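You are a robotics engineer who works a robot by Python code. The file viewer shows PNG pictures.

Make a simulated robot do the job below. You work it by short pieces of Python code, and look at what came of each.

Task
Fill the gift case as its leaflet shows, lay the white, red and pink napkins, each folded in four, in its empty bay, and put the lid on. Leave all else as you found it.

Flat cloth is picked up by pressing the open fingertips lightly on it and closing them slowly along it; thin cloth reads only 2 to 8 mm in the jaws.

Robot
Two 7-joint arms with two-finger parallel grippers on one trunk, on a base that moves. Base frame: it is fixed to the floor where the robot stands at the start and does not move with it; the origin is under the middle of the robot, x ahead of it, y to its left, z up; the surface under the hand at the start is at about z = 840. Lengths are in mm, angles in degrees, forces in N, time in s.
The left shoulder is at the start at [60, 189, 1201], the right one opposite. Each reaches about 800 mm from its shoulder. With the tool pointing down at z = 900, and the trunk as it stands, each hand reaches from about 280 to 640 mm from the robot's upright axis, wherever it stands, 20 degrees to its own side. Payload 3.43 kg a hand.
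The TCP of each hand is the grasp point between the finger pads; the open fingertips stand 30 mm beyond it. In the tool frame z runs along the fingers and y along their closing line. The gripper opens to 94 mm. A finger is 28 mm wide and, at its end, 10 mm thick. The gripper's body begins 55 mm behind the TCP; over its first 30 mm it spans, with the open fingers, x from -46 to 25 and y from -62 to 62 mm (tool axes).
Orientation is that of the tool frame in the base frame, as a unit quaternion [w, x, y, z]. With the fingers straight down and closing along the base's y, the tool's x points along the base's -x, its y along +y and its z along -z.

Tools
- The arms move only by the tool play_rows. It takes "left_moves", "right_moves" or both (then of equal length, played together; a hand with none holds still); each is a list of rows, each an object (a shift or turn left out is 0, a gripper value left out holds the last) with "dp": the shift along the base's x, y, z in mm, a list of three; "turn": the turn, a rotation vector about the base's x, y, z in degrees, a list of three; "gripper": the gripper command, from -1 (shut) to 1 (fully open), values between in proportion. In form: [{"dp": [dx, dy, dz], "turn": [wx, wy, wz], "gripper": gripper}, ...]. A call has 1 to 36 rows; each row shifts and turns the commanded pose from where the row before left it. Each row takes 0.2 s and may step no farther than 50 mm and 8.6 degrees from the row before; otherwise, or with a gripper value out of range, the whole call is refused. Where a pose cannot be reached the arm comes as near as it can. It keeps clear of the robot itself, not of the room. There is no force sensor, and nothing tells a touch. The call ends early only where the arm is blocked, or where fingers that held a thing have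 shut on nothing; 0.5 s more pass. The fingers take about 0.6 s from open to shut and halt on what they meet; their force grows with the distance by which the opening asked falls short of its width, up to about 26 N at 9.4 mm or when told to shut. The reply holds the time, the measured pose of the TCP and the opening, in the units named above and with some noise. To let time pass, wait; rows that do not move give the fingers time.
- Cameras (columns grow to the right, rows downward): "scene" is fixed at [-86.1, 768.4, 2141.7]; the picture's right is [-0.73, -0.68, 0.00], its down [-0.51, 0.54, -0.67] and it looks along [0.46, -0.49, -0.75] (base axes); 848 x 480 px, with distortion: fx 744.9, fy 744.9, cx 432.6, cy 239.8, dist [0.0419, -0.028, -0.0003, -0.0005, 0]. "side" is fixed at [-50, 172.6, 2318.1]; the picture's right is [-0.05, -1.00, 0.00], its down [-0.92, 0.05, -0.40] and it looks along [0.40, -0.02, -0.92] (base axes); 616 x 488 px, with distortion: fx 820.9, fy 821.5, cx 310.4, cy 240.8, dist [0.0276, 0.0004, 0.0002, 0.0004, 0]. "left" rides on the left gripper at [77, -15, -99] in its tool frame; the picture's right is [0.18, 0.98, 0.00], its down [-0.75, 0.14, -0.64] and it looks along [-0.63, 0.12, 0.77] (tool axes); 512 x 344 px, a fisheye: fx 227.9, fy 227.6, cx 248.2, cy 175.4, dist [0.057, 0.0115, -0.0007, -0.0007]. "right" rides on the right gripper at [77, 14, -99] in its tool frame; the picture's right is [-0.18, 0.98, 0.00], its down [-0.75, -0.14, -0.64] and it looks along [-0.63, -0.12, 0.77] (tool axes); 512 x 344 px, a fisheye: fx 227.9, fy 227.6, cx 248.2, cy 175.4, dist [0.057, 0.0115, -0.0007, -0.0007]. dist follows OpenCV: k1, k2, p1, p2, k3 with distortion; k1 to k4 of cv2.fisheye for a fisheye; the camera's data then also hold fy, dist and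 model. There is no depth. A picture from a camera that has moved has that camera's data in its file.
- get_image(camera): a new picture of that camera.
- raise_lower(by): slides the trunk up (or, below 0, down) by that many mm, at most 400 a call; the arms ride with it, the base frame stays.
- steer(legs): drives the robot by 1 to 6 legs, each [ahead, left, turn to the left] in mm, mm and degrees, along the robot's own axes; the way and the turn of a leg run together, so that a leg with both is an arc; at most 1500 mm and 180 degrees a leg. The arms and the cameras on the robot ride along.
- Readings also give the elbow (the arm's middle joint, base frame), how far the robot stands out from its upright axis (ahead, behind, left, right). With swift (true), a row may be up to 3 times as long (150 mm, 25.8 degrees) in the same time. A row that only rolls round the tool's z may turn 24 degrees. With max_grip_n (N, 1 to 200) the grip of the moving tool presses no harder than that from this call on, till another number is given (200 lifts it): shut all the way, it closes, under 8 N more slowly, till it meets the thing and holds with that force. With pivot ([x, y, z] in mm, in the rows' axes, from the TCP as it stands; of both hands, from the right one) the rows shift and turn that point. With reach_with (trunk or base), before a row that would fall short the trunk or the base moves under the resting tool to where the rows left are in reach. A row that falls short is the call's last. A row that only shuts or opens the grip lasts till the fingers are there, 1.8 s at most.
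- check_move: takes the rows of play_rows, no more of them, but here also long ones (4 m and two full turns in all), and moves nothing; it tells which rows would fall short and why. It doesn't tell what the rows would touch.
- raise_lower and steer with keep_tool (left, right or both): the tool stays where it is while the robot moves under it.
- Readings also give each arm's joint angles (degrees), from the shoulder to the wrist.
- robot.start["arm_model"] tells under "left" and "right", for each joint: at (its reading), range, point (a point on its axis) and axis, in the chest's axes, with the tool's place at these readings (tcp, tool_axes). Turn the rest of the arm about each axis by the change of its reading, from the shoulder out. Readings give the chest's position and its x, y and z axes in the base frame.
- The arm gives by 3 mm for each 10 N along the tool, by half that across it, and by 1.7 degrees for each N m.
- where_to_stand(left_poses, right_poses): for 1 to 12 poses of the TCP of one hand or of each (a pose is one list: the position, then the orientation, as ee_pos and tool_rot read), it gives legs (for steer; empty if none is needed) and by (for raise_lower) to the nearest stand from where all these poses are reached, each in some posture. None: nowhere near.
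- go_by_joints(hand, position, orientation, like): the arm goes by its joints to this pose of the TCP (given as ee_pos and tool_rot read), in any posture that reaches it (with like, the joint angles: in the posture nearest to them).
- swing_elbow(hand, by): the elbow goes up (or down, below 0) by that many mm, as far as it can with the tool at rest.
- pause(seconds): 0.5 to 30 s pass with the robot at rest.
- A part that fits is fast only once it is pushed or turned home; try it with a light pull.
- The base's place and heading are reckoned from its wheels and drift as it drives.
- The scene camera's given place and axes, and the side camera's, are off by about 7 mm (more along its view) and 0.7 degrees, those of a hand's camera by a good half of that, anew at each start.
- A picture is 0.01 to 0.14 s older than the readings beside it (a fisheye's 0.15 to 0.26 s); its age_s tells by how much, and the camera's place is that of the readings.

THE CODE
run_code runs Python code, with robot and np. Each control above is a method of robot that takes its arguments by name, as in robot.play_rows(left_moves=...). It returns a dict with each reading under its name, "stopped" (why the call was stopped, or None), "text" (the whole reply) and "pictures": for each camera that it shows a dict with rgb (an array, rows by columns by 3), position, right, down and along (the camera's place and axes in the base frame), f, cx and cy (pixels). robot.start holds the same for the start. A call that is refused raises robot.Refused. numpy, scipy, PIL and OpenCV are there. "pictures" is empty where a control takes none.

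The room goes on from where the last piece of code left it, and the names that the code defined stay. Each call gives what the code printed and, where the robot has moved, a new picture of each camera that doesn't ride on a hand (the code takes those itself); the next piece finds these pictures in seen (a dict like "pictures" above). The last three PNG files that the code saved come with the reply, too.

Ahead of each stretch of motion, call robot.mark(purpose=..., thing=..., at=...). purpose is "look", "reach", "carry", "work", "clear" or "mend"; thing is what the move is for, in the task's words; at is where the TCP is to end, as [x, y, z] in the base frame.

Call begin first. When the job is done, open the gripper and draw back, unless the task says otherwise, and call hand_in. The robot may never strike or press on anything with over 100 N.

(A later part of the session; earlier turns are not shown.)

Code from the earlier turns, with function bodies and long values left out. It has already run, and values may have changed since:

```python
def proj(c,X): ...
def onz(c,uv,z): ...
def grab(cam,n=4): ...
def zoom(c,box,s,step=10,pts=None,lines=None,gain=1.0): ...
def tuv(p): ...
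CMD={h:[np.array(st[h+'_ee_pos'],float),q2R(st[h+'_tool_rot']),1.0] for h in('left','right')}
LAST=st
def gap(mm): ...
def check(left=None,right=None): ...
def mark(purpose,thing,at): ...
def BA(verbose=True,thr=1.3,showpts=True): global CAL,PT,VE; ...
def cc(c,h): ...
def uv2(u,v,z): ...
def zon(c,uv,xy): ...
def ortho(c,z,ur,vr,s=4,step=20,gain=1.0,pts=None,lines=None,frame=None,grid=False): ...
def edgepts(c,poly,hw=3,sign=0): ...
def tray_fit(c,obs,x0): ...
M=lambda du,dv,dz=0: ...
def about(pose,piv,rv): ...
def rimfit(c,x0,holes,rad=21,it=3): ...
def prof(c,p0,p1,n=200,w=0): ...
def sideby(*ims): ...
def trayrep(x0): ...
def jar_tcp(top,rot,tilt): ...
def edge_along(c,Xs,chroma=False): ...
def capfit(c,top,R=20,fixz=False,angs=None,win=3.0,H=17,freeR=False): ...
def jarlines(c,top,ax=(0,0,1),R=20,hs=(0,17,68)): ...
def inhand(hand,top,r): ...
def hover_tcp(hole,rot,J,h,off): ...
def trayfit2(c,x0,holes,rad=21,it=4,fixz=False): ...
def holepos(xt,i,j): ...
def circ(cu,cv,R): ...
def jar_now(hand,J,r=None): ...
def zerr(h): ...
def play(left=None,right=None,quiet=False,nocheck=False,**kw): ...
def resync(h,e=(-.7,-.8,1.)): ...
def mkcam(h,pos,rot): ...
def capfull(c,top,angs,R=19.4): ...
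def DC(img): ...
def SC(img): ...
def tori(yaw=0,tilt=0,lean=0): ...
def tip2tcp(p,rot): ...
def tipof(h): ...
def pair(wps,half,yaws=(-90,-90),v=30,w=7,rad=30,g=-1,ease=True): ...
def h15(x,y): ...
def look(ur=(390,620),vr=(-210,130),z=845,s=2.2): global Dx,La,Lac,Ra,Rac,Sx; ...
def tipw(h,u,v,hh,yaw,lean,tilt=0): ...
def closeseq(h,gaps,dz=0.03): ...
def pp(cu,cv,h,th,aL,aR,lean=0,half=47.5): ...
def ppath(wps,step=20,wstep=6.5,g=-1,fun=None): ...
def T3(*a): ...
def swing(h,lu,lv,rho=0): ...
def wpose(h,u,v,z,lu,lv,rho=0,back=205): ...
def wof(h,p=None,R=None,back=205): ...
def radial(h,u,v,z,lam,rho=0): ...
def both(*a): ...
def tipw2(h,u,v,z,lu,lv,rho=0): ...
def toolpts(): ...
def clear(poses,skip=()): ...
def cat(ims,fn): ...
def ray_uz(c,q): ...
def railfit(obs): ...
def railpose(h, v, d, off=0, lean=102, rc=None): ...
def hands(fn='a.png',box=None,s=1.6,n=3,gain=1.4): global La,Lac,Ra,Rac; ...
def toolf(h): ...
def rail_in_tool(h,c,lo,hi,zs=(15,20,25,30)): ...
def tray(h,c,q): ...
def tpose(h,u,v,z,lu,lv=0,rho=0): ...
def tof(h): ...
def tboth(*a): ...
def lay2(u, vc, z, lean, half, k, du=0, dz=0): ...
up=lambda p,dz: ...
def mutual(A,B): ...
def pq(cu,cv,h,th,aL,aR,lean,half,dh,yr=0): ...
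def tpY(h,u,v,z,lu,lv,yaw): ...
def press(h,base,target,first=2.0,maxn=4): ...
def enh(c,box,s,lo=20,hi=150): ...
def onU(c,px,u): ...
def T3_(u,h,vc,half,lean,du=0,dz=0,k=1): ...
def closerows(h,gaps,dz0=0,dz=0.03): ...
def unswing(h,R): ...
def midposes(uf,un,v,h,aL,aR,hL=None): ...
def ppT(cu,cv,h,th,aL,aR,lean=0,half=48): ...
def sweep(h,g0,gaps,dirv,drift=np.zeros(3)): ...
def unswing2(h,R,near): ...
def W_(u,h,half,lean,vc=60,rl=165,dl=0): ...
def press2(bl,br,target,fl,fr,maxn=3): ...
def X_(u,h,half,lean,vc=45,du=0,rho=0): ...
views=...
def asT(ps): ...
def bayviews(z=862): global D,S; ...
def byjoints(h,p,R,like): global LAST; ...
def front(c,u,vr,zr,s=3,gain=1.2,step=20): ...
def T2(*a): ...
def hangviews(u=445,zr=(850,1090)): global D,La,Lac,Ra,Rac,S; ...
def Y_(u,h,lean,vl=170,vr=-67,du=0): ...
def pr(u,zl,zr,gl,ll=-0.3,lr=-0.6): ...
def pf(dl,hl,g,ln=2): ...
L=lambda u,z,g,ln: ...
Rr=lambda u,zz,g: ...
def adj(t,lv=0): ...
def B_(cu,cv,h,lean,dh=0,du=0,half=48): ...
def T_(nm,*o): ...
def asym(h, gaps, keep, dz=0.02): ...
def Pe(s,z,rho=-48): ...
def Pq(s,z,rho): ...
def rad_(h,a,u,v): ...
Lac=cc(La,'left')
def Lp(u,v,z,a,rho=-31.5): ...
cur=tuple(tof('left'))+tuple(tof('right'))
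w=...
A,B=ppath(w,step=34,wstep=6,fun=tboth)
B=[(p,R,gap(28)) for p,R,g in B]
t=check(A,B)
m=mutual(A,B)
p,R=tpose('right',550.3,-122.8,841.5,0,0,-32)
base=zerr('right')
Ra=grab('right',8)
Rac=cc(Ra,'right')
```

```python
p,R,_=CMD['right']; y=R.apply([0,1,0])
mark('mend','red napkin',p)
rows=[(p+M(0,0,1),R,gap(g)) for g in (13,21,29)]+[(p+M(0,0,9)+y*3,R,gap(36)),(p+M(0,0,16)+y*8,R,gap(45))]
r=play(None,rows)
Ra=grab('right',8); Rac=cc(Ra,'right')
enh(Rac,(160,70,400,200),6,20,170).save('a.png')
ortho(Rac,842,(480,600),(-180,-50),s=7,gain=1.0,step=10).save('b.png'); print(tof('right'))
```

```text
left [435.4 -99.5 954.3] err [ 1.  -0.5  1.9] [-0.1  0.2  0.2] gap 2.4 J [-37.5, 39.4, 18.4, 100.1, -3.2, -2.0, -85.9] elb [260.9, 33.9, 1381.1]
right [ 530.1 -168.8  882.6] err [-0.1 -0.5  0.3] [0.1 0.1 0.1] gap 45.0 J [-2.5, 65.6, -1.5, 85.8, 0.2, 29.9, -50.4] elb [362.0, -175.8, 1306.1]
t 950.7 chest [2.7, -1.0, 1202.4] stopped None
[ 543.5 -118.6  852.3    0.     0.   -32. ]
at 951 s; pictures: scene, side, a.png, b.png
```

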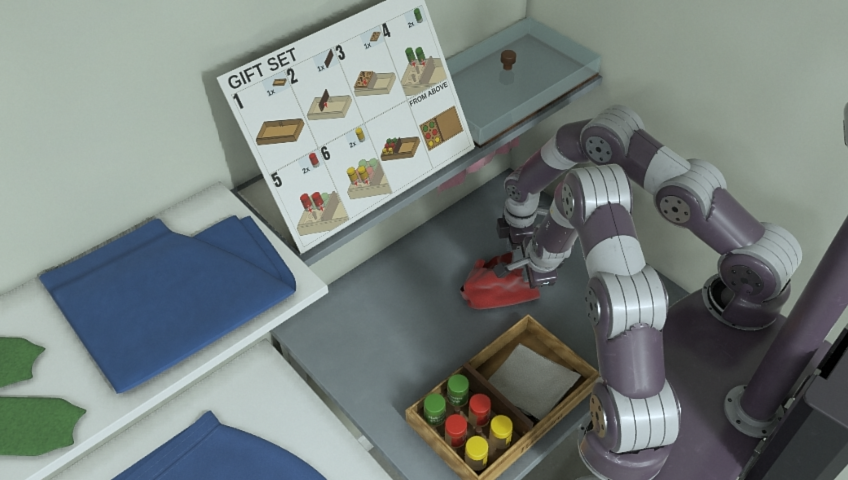

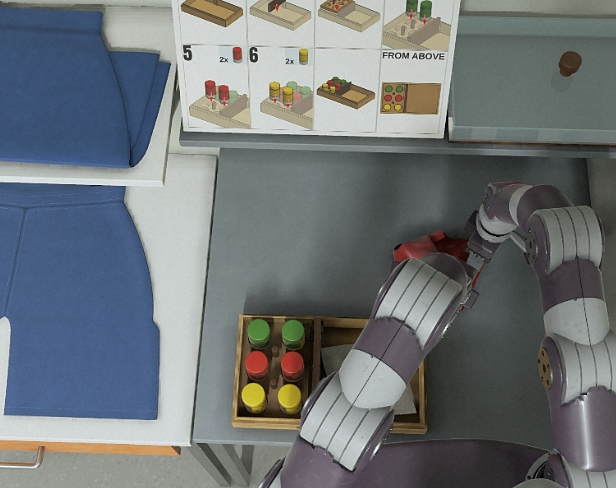

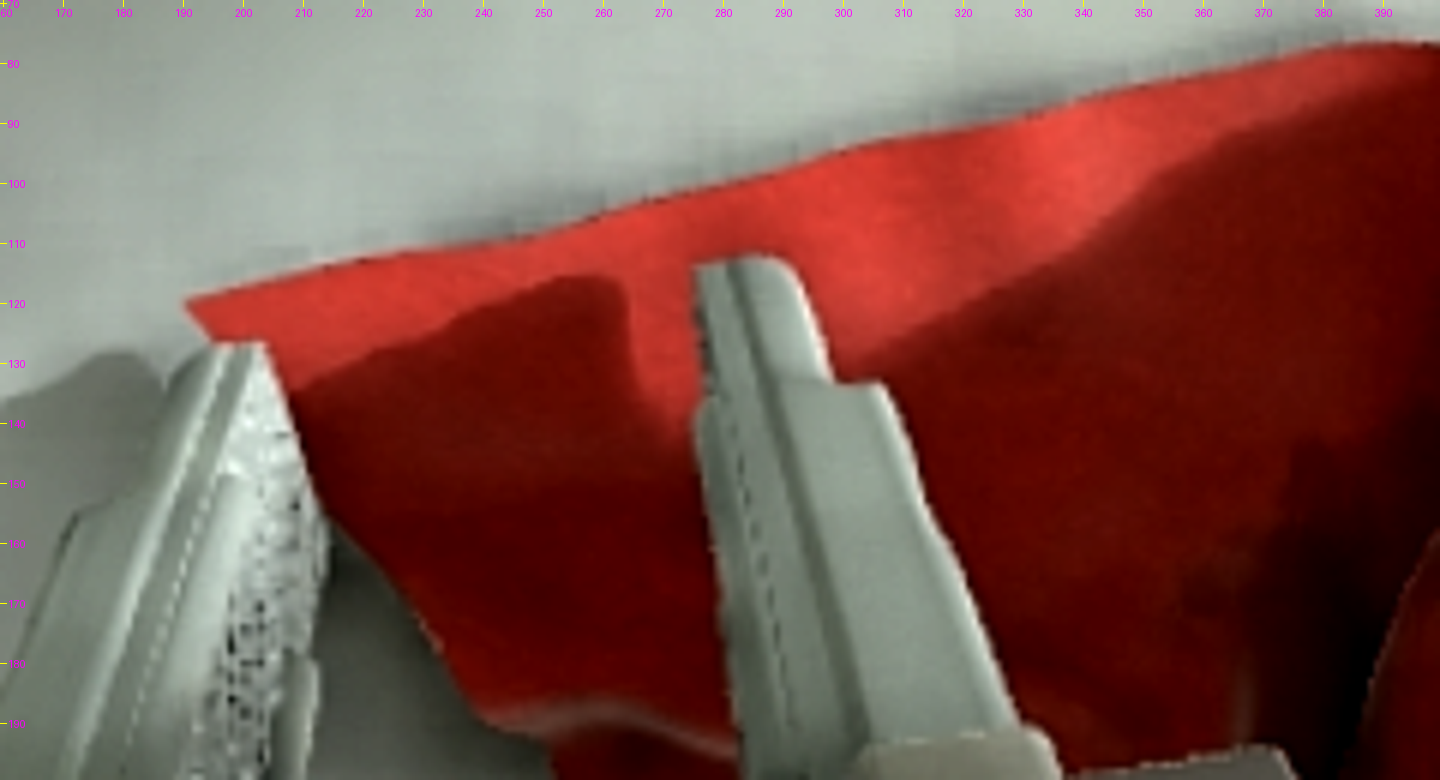

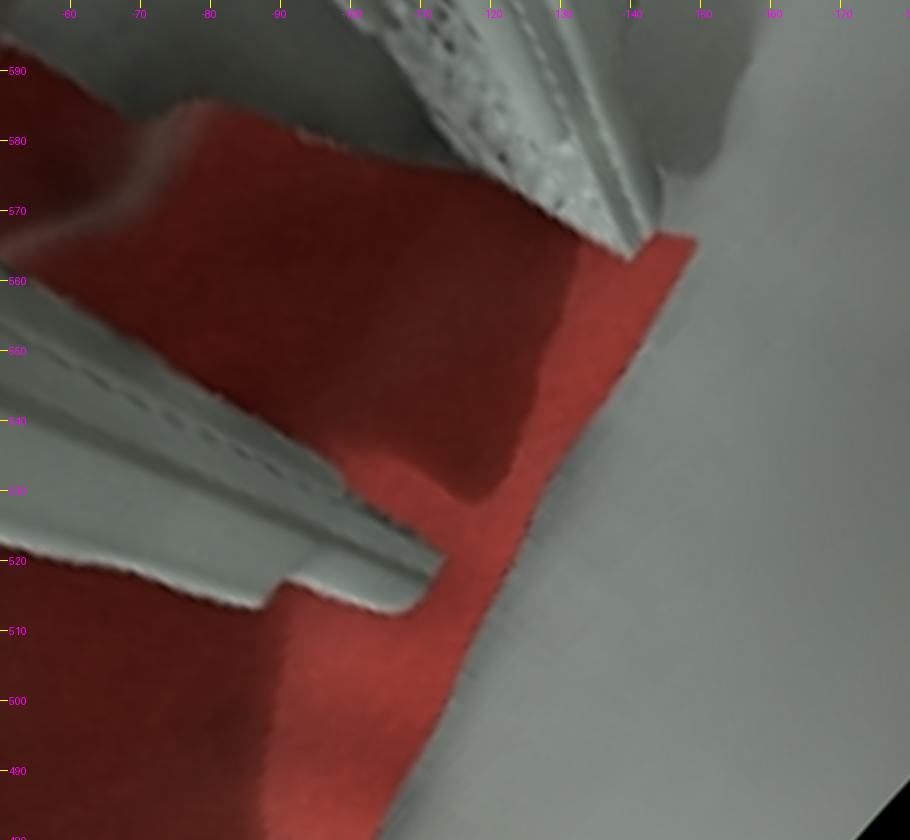

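```python
p,R=tpose('right',543.5,-118.8,841.0,0,0,-32)
mark('reach','red napkin',p)
r=play(None,[(p+M(0,0,3),R,gap(45)),(p,R,gap(45))],quiet=True,max_grip_n=25)
base=zerr('right'); print(base)
r=play(None,[(p+M(0,0,-3.0),R,gap(45))],quiet=True); print(zerr('right')-base, LAST['right_ee_pos'][2])
mark('work','red napkin',CMD['right'][0])
r=play(None,closerows('right',[41.5,38,34.5,31]))
Ra=grab('right',4); Rac=cc(Ra,'right')
enh(Rac,(160,70,400,200),6,20,170).save('a.png')
```

```text
1.2000000000000455
0.2999999999999545 869.5
left [435.2 -99.3 954.4] err [ 0.8 -0.3  2. ] [-0.2  0.1  0.1] gap 2.4 J [-37.5, 39.4, 18.4, 100.1, -3.2, -2.0, -85.9] elb [260.9, 33.9, 1381.1]
right [ 530.1 -169.3  869.5] err [-0.1 -0.8  1.6] [0.1 0.1 0.1] gap 31.2 J [-2.4, 67.5, -1.1, 84.4, 0.2, 29.0, -50.5] elb [366.0, -176.1, 1294.8]
t 954.1 chest [2.4, -0.7, 1202.4] stopped None
at 954 s; pictures: scene, side, a.png
```

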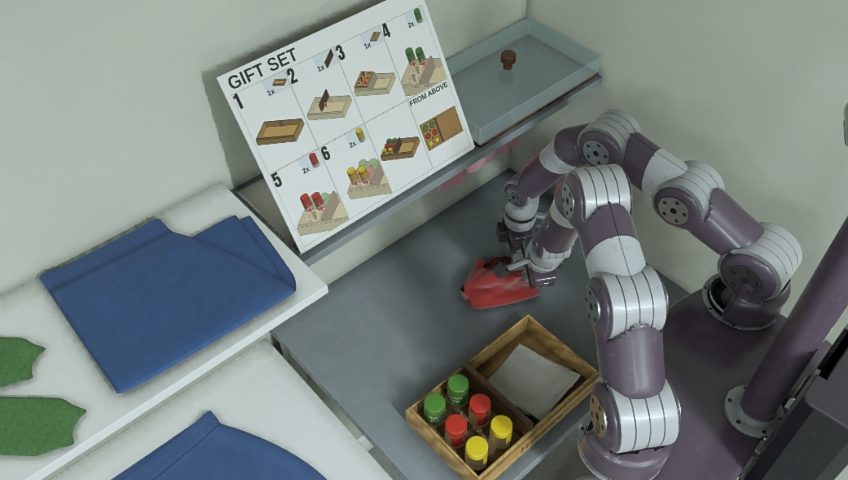

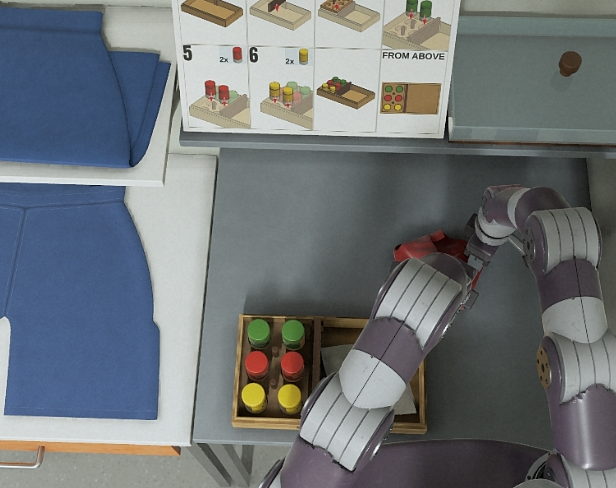

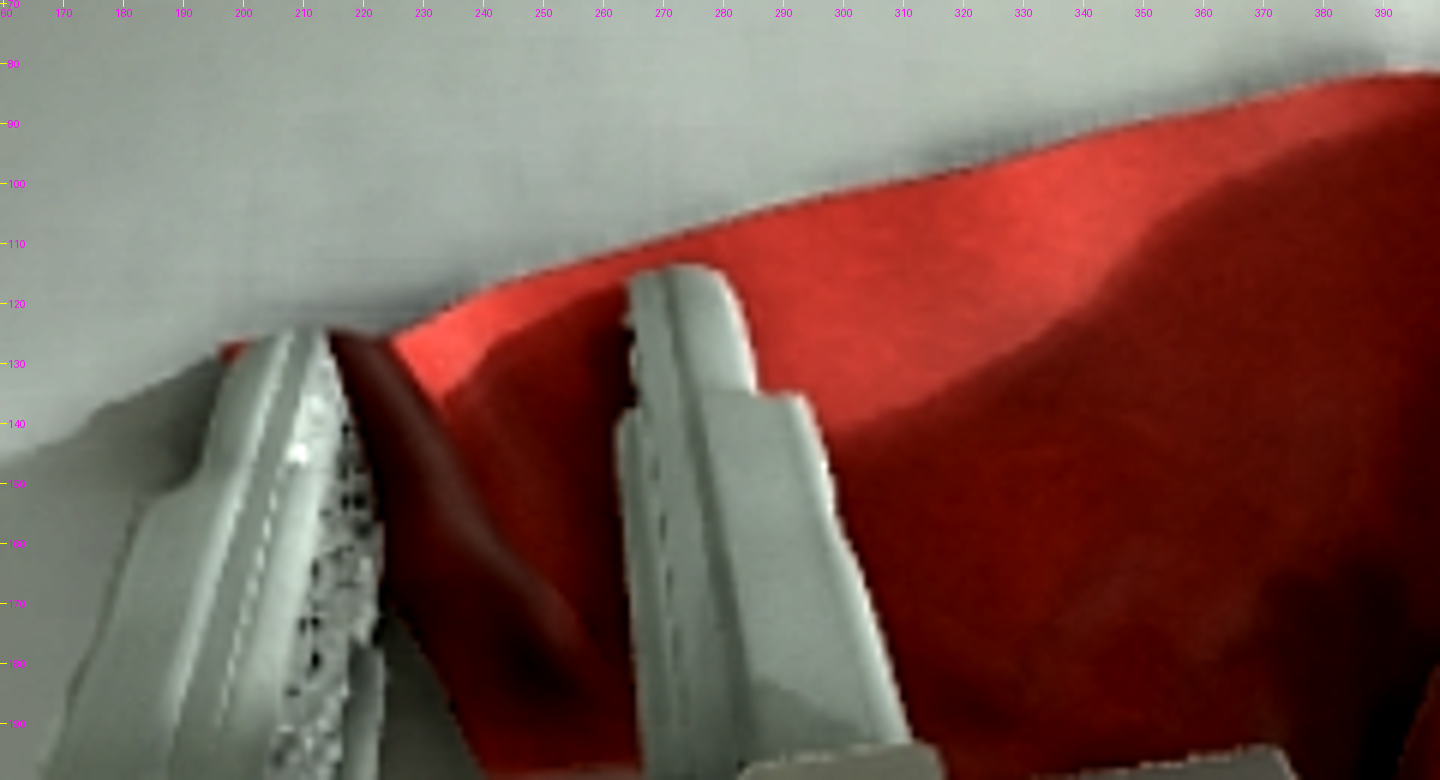

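```python
r=play(None,closerows('right',[27.5,24,20,16,12.5,-1,-1]))
cur=tuple(tof('left'))+tuple(tof('right')); print(np.round(cur,1))
def LR(u,v,h,a,rho,hand): return (u,v,840+h,*rad_(hand,a,u,v),rho)
w=[cur,
 LR(445,-58,110,24,-33,'left')+LR(532,-120,40,5,-33,'right'),
 LR(430,-42,165,21,-42,'left')+LR(505,-128,115,12,-44,'right'),
 LR(425,-15,225,16,-62,'left')+LR(468,-142,205,12,-64,'right'),
 LR(438,14,272,12,-86,'left')+LR(442,-158,268,11,-88,'right')]
A,B=ppath(w,step=30,wstep=6,fun=tboth)
t=check(A,B); m=mutual(A,B); print(len(A),t,m,clear(A),clear(B))
print([round(np.linalg.norm((a[0]+30*a[1].apply([0,0,1]))-(b[0]+30*b[1].apply([0,0,1])))) for a,b in zip(A,B)])
```

```text
left [435.2 -99.3 954.4] err [ 0.8 -0.3  2. ] [-0.2  0.1  0.1] gap 2.4 J [-37.5, 39.4, 18.4, 100.1, -3.2, -2.0, -85.9] elb [260.9, 33.9, 1381.1]
right [ 529.9 -169.   869.5] err [-0.3 -0.5  1.8] [ 0.3 -0.   0.1] gap 2.1 J [-2.4, 67.5, -1.0, 84.4, 0.4, 29.1, -50.7] elb [366.0, -176.1, 1294.8]
t 970.7 chest [2.4, -0.8, 1202.5] stopped None
[ 452.   -65.   925.    20.3  -12.8  -31.5  543.5 -118.8  837.7    0.     0.   -32. ]
15 every row is in reach [27, 27, 28, 24, 23, 20, 15, 14, 20, 23, 30, 38, 47, 54, 58] {'shelf': (37, 14), 'leaflet': (37, 14), 'wshelf': (312, 14), 'wall': (227, 0), 'case': (54, 0), 'jars': (167, 0), 'table': (81, 0)} {'shelf': (41, 3), 'leaflet': (109, 3), 'wshelf': (473, 8), 'wall': (118, 14), 'case': (117, 0), 'jars': (255, 1), 'table': (6, 0)}
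[135, 130, 126, 125, 125, 124, 125, 127, 132, 138, 145, 153, 161, 169, 172]
at 971 s; pictures: scene, side
```

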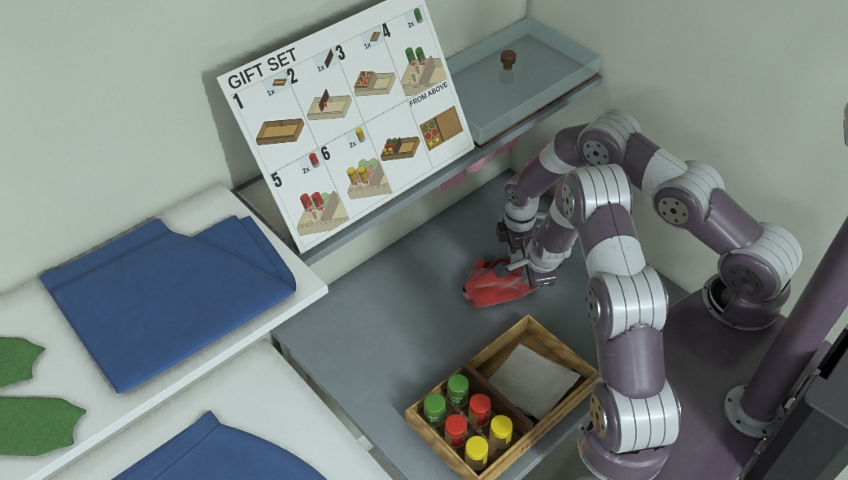

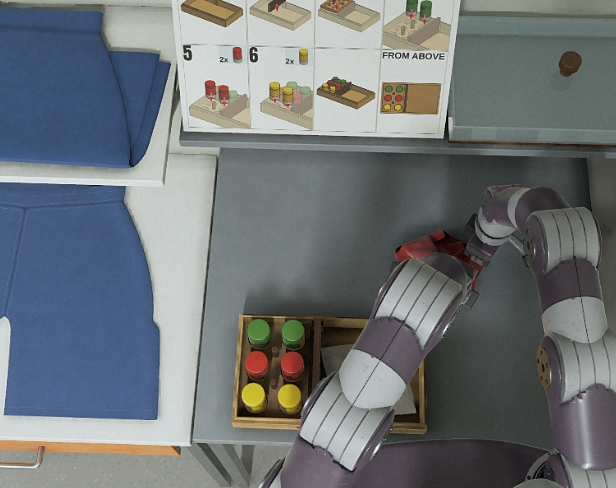

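```python
w=[cur,
 LR(441,-55,110,24,-33,'left')+LR(534,-125,40,5,-33,'right'),
 LR(422,-35,165,21,-42,'left')+LR(510,-137,115,12,-44,'right'),
 LR(418,-8,225,16,-62,'left')+LR(470,-148,205,12,-64,'right'),
 LR(436,8,274,12,-86,'left')+LR(438,-154,270,11,-88,'right')]
A,B=ppath(w,step=30,wstep=6,fun=tboth)
t=check(A,B); m=mutual(A,B); print(len(A),t,m,clear(A),clear(B))
if 'every row' in t and min(m)>=20:
    mark('mend','red napkin',B[-1][0])
    r=play(A,B)
    S=SC(grab('scene',6)); D=DC(grab('side',6)); hands('a.png')
    cat([front(S,437,(-240,100),(830,1140)),front(D,437,(-240,100),(830,1140))],'b.png')
```

```text
15 every row is in reach [29, 34, 35, 38, 37, 34, 31, 30, 34, 36, 38, 42, 46, 47, 48] {'shelf': (39, 14), 'leaflet': (39, 14), 'wshelf': (317, 8), 'wall': (228, 0), 'case': (53, 0), 'jars': (166, 0), 'table': (81, 0)} {'shelf': (39, 3), 'leaflet': (113, 3), 'wshelf': (479, 8), 'wall': (110, 5), 'case': (118, 0), 'jars': (258, 0), 'table': (6, 0)}
left [ 430.8  -29.5 1145.8] err [ 1.3 -0.4  2.5] [-0.1  0.1  0.1] gap 2.4 J [-30.5, 19.3, 5.1, 102.7, 0.2, 40.9, -150.8] elb [189.0, 113.2, 1482.9]
right [ 416.4 -193.8 1140.6] err [ 0.2 -0.1  1.2] [-0.1  0.1  0.1] gap 2.1 J [0.6, 13.0, -2.7, 124.1, -0.3, 34.6, 2.8] elb [158.1, -189.9, 1507.0]
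t 974.1 chest [1.6, -0.7, 1202.3] stopped None
at 975 s; pictures: scene, side, a.png
```

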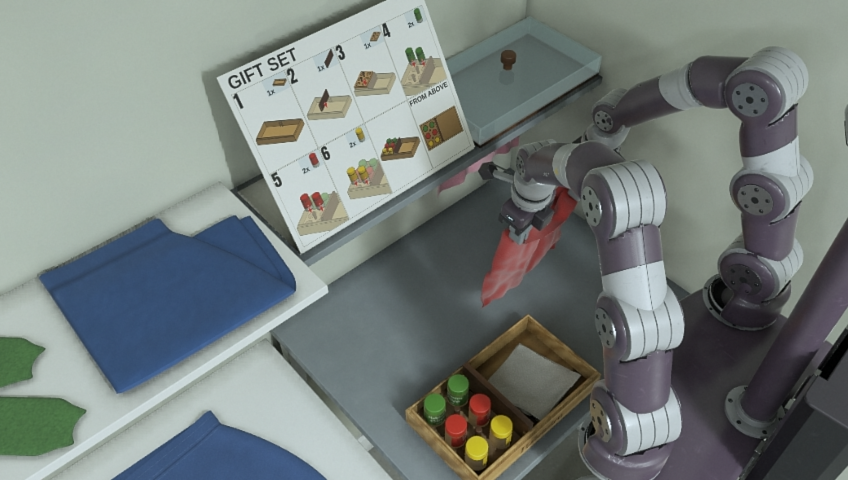

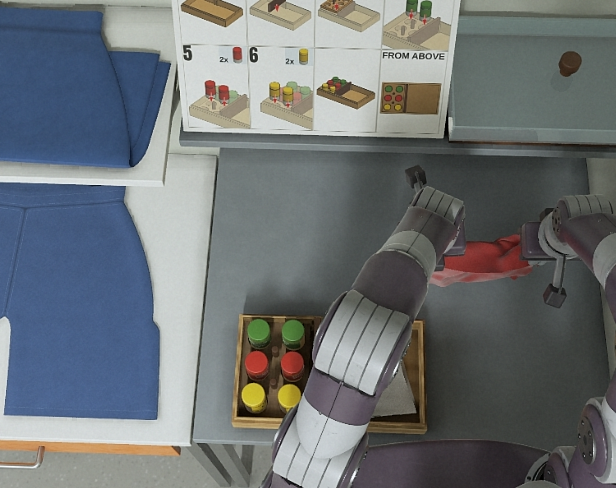

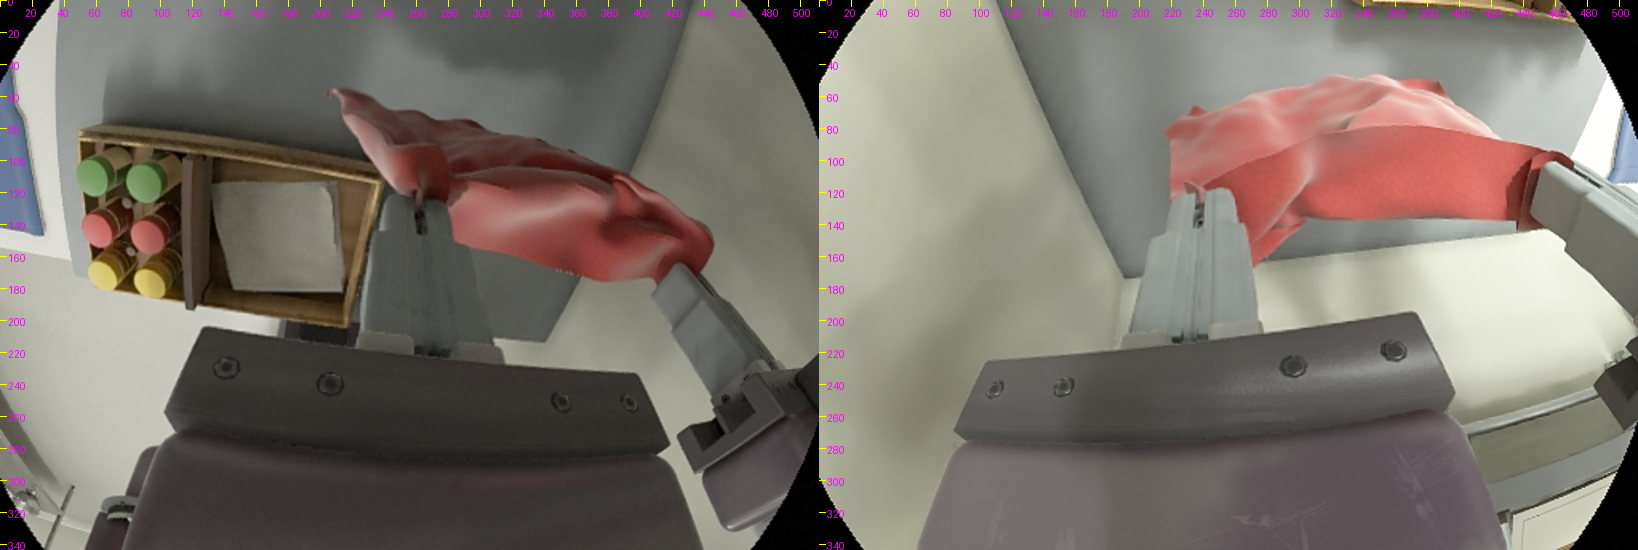

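```python
S=SC(grab('scene',6)); D=DC(grab('side',6)); La=grab('left',5); Ra=grab('right',5); Lac=cc(La,'left'); Rac=cc(Ra,'right')
cat([front(S,437,(-240,100),(830,1140)),zoom(D,(410,215,560,305),5,gain=1.1)],'b.png')
zoom(Lac,(190,40,470,200),5.5,gain=1.2).save('a.png')
zoom(Rac,(200,30,490,180),5.5,gain=1.0).save('c.png')
```

```text
at 976 s; pictures: b.png, a.png, c.png
```

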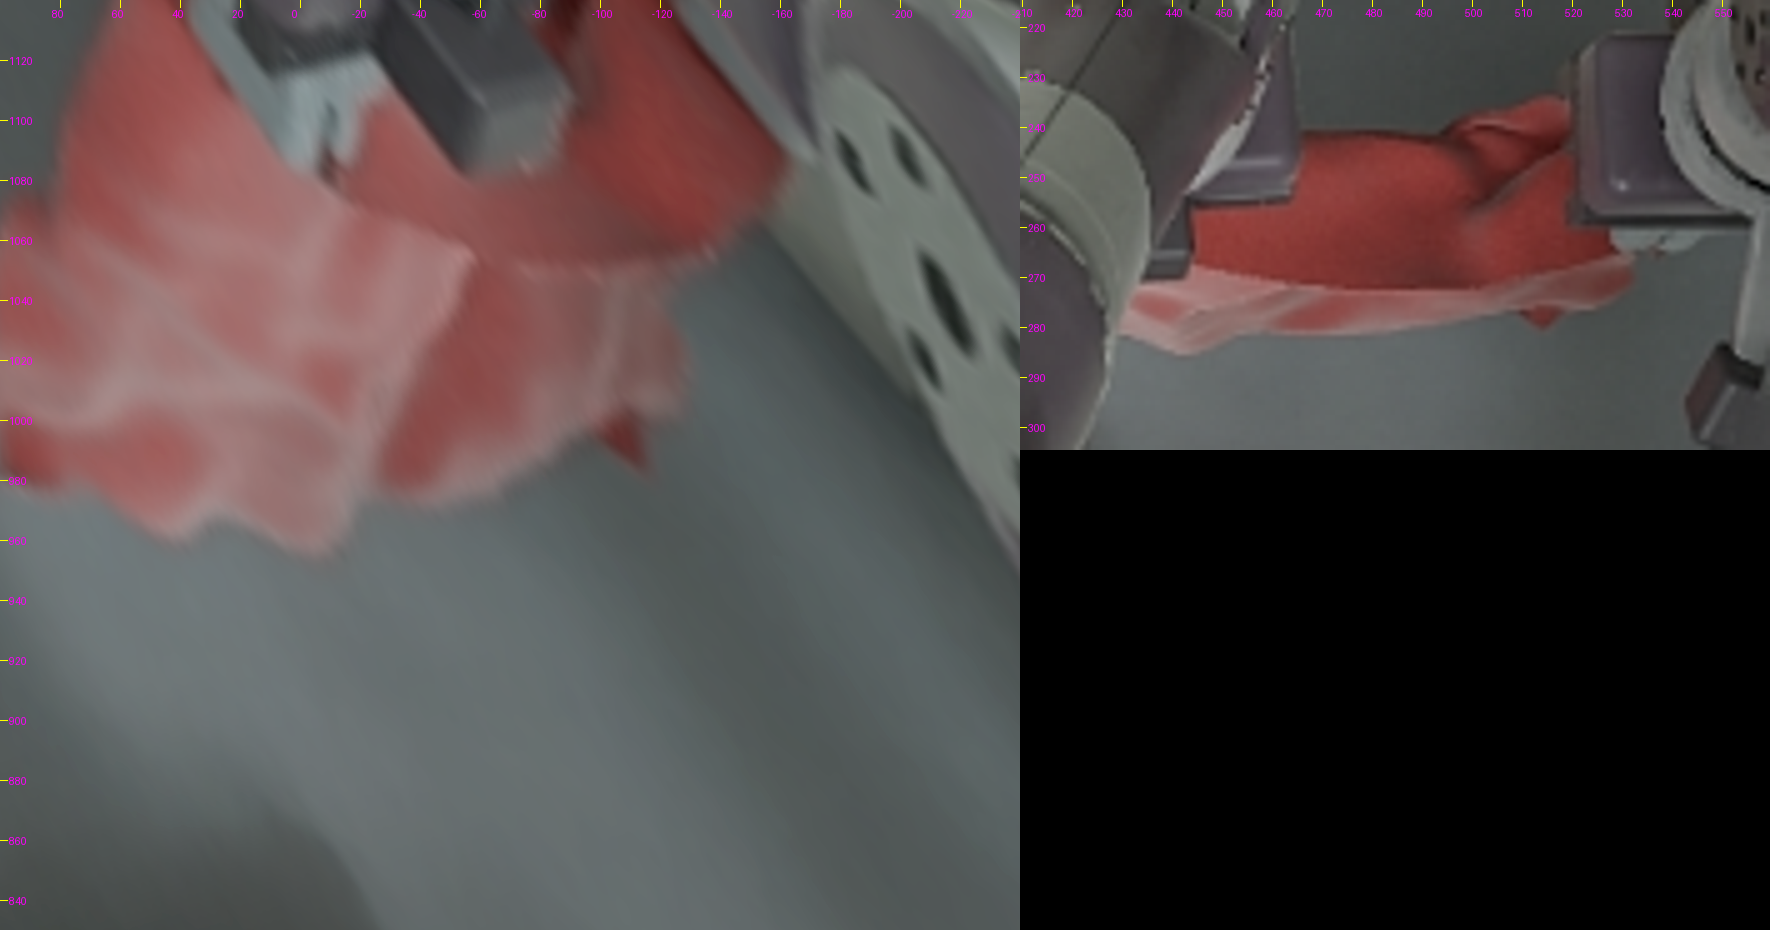

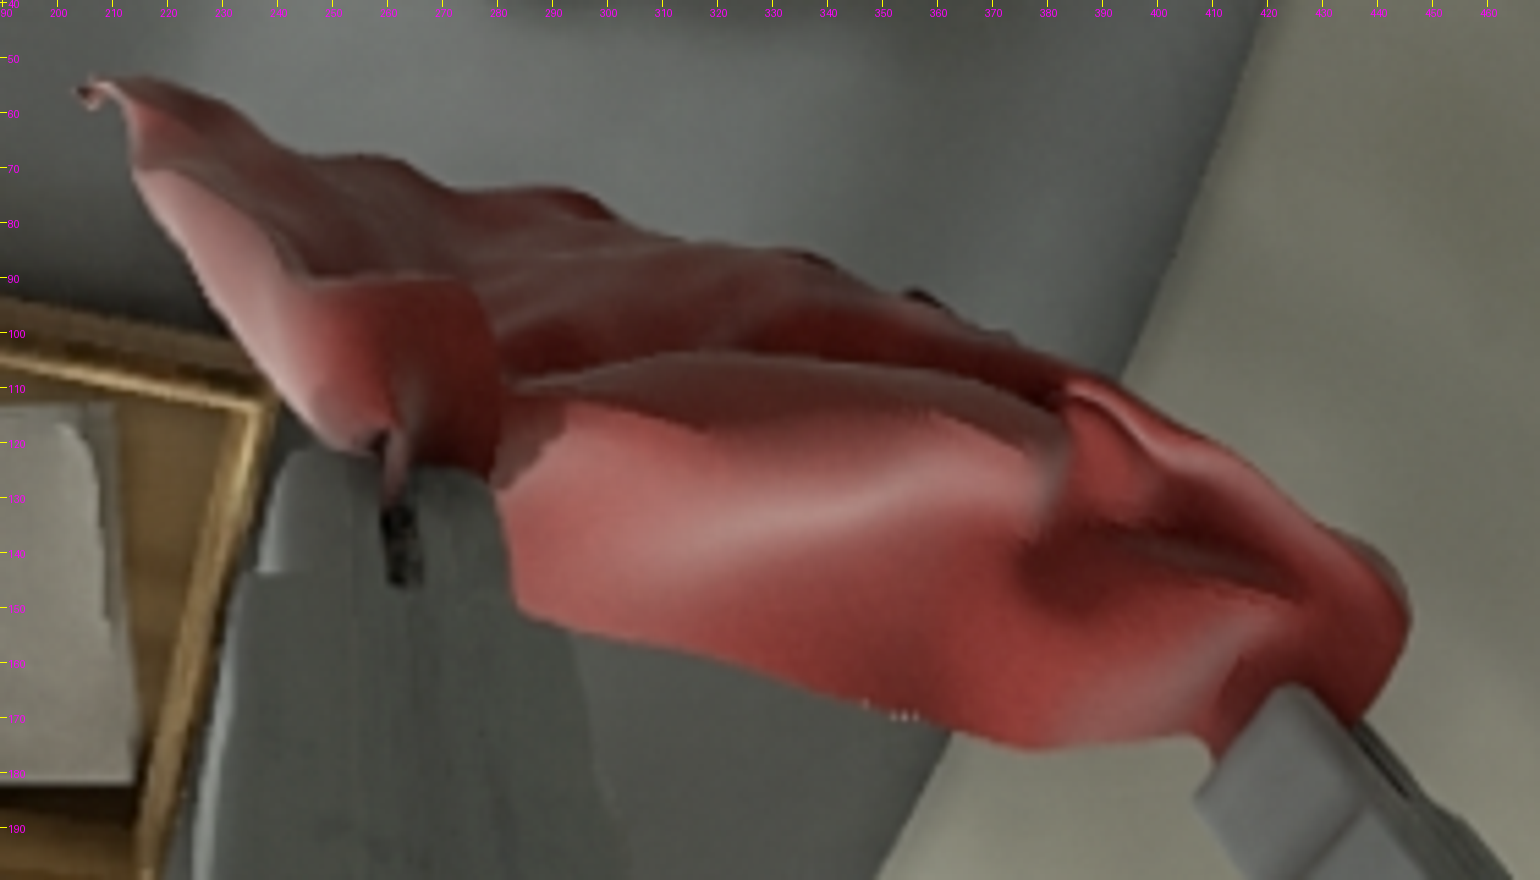

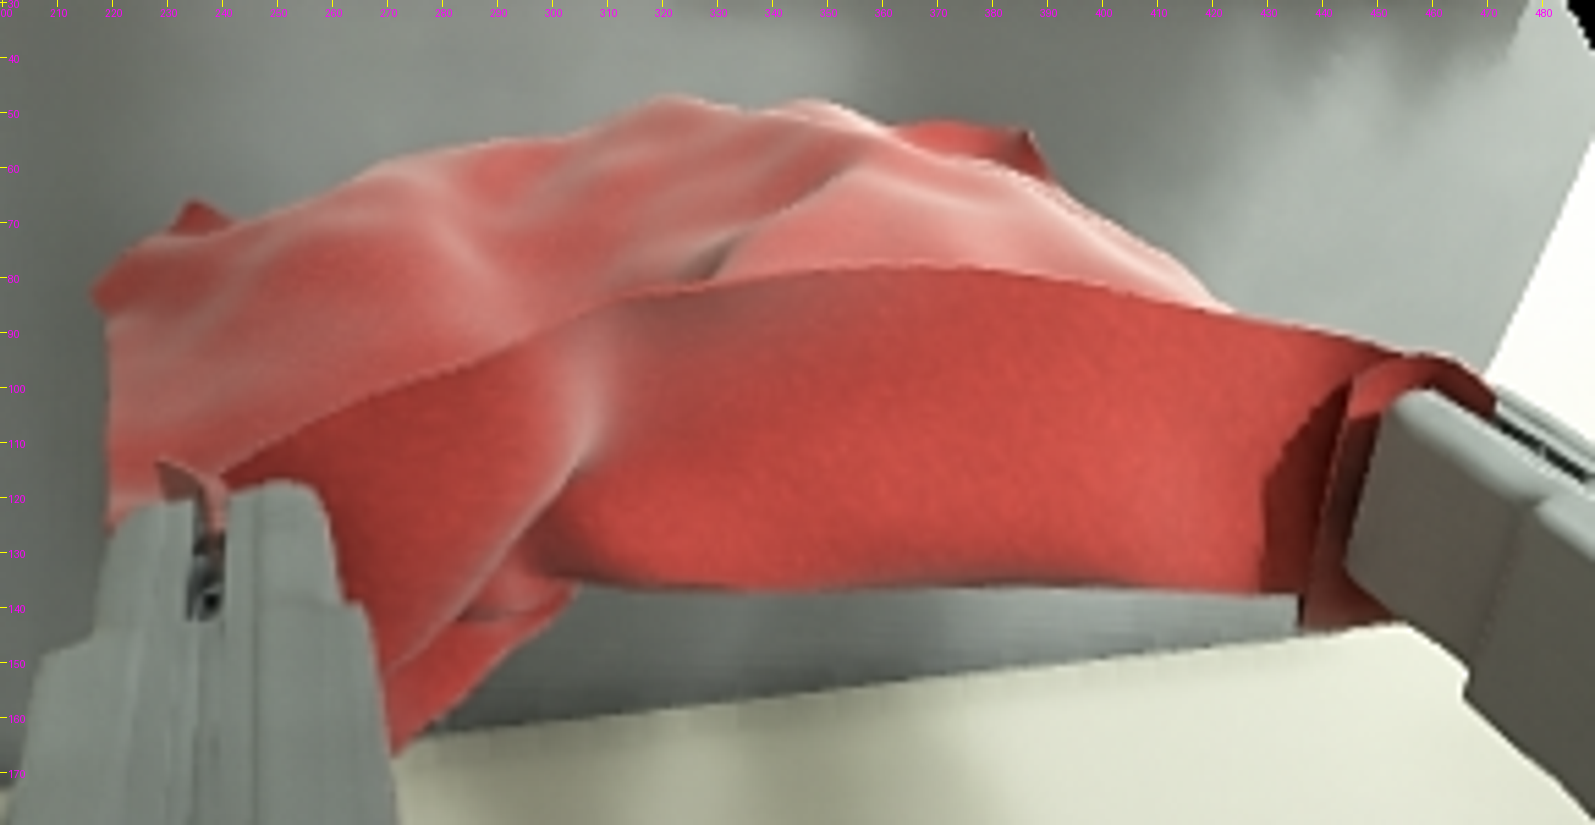

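```python
X=T_('B',(Lac,(205,57)),(Rac,(396,54)),(S,(484,304))); X=T_('B2',(Lac,(205,57)),(S,(484,304)))
X=T_('D',(Rac,(235,66)),(Lac,(357,93)),(D,(514,280))); print(proj(S,X))
X=T_('kink',(Rac,(306,85)),(Lac,(378,175)));X=T_('kink2',(Rac,(298,127)),(Lac,(377,140)),(D,(499,257)))
for px in [(260,103),(300,87),(340,80),(380,79),(420,84),(455,92)]:
    print(px,[np.round(tuv(onz(Rac,px,z))) for z in (1085,1100)])
for px in [(284,150),(320,160),(350,169),(378,175),(405,173)]:
    print(px,[np.round(tuv(onz(Lac,px,z))) for z in (1085,1100)])
for px in [(445,268),(460,271),(480,272),(500,272),(520,268)]:
    print(px,[np.round(tuv(onz(D,px,z))) for z in (1085,1100)])
zoom(S,(465,175,595,320),7,gain=1.1).save('a.png')
```

```text
B [468.5  61.9 926.7] [9.3 6.8 6.3]
B2 [473.1  54.8 907.9] [2.9 2.9]
D [ 475.2 -170.4  927.4] [ 7.9 15.2  7.4]
[555.6 242.5]
kink [ 419.  -114.2 1099.9] [7.5 7.5]
kink2 [ 451.3 -110.7 1086.6] [4.5 2.1 6.6]
(260, 103) [array([ 431., -140., 1085.]), array([ 421., -140., 1100.])]
(300, 87) [array([ 422., -111., 1085.]), array([ 413., -114., 1100.])]
(340, 80) [array([ 419.,  -83., 1085.]), array([ 410.,  -89., 1100.])]
(380, 79) [array([ 420.,  -51., 1085.]), array([ 411.,  -61., 1100.])]
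(420, 84) [array([ 424.,  -13., 1085.]), array([ 415.,  -27., 1100.])]
(455, 92) [array([ 432.,   30., 1085.]), array([ 422.,   11., 1100.])]
(284, 150) [array([ 423.,  -26., 1085.]), array([ 429.,  -19., 1100.])]
(320, 160) [array([ 421.,  -62., 1085.]), array([ 427.,  -52., 1100.])]
(350, 169) [array([ 418.,  -98., 1085.]), array([ 424.,  -85., 1100.])]
(378, 175) [array([ 418., -137., 1085.]), array([ 424., -121., 1100.])]
(405, 173) [array([ 427., -177., 1085.]), array([ 432., -157., 1100.])]
(445, 268) [array([ 424.,  -20., 1085.]), array([ 418.,  -18., 1100.])]
(460, 271) [array([ 420.,  -44., 1085.]), array([ 414.,  -41., 1100.])]
(480, 272) [array([ 419.,  -75., 1085.]), array([ 413.,  -72., 1100.])]
(500, 272) [array([ 420., -107., 1085.]), array([ 414., -104., 1100.])]
(520, 268) [array([ 428., -139., 1085.]), array([ 422., -135., 1100.])]
at 976 s; pictures: a.png
```

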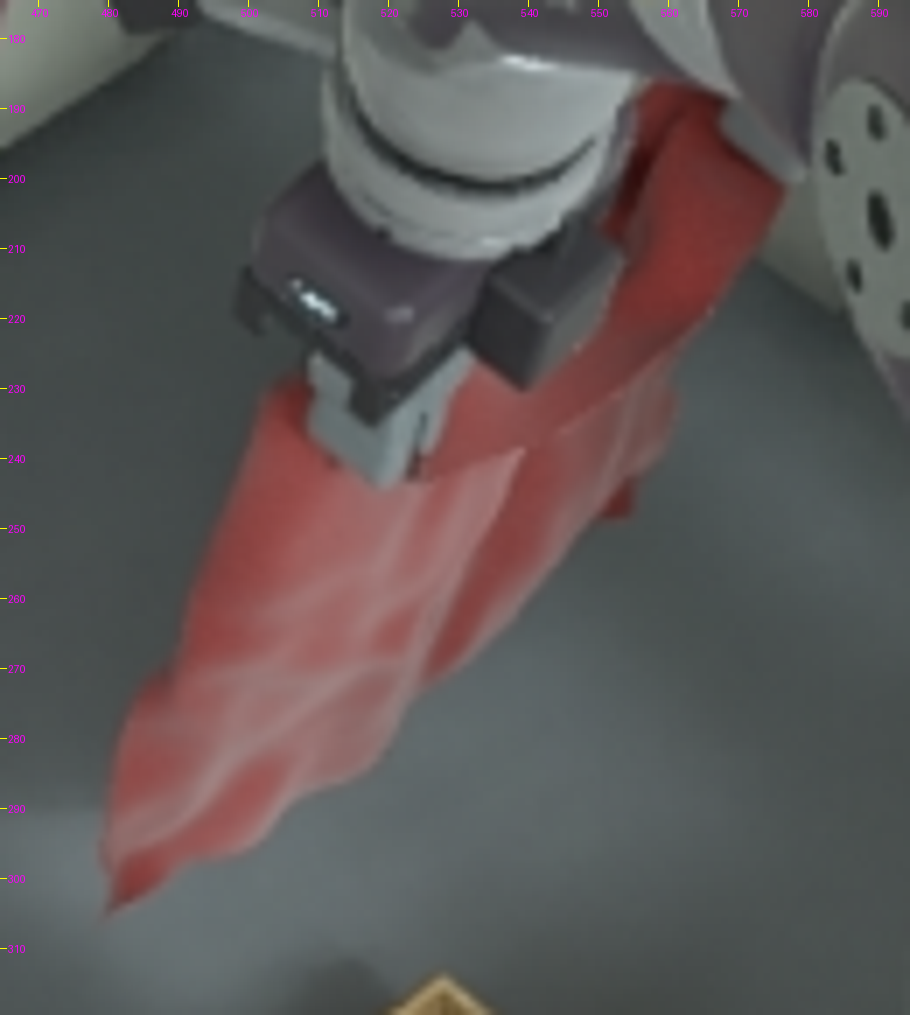

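```python
def F_(u,h,a,vl=11,vr=-156,rl=-88,rr=-89): return LR(u+2,vl,h+3,a,rl,'left')+LR(u,vr,h,a,rr,'right')
cur=tuple(tof('left'))+tuple(tof('right'))
w=[cur,F_(404,232,6),F_(399,203,5),F_(440,166,8),F_(490,122,11),F_(524,92,12)]
A,B=ppath(w,step=22,wstep=6,fun=tboth)
t=check(A,B); m=mutual(A,B); print(len(A),t,m,clear(A),clear(B))
if 'every row' in t and min(m)>=20:
    mark('work','red napkin',B[-1][0])
    r=play(A,B)
    views((400,640),(-230,90),843)
```

```text
14 every row is in reach [48, 49, 49, 49, 48, 49, 50, 50, 51, 51, 51, 51, 51, 51] {'shelf': (32, 13), 'leaflet': (41, 13), 'wshelf': (319, 0), 'wall': (292, 4), 'case': (98, 9), 'jars': (153, 13), 'table': (91, 13)} {'shelf': (38, 13), 'leaflet': (129, 0), 'wshelf': (493, 0), 'wall': (121, 13), 'case': (157, 10), 'jars': (303, 12), 'table': (89, 13)}
left [519.6 -35.6 966.5] err [ 0.4 -0.7  2.2] [ 0.1 -0.1 -0.1] gap 2.4 J [-26.1, 48.3, 10.9, 82.9, -0.5, 25.9, -156.9] elb [305.0, 68.9, 1360.1]
right [ 501.1 -203.8  962.8] err [-0.  -0.3  1.5] [0.  0.2 0.3] gap 2.1 J [1.9, 42.8, 6.9, 105.3, 0.5, 13.0, 1.6] elb [311.0, -197.0, 1394.9]
t 979.0 chest [2.4, -0.8, 1202.5] stopped None
at 979 s; pictures: scene, side, a.png, b.png, c.png
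```

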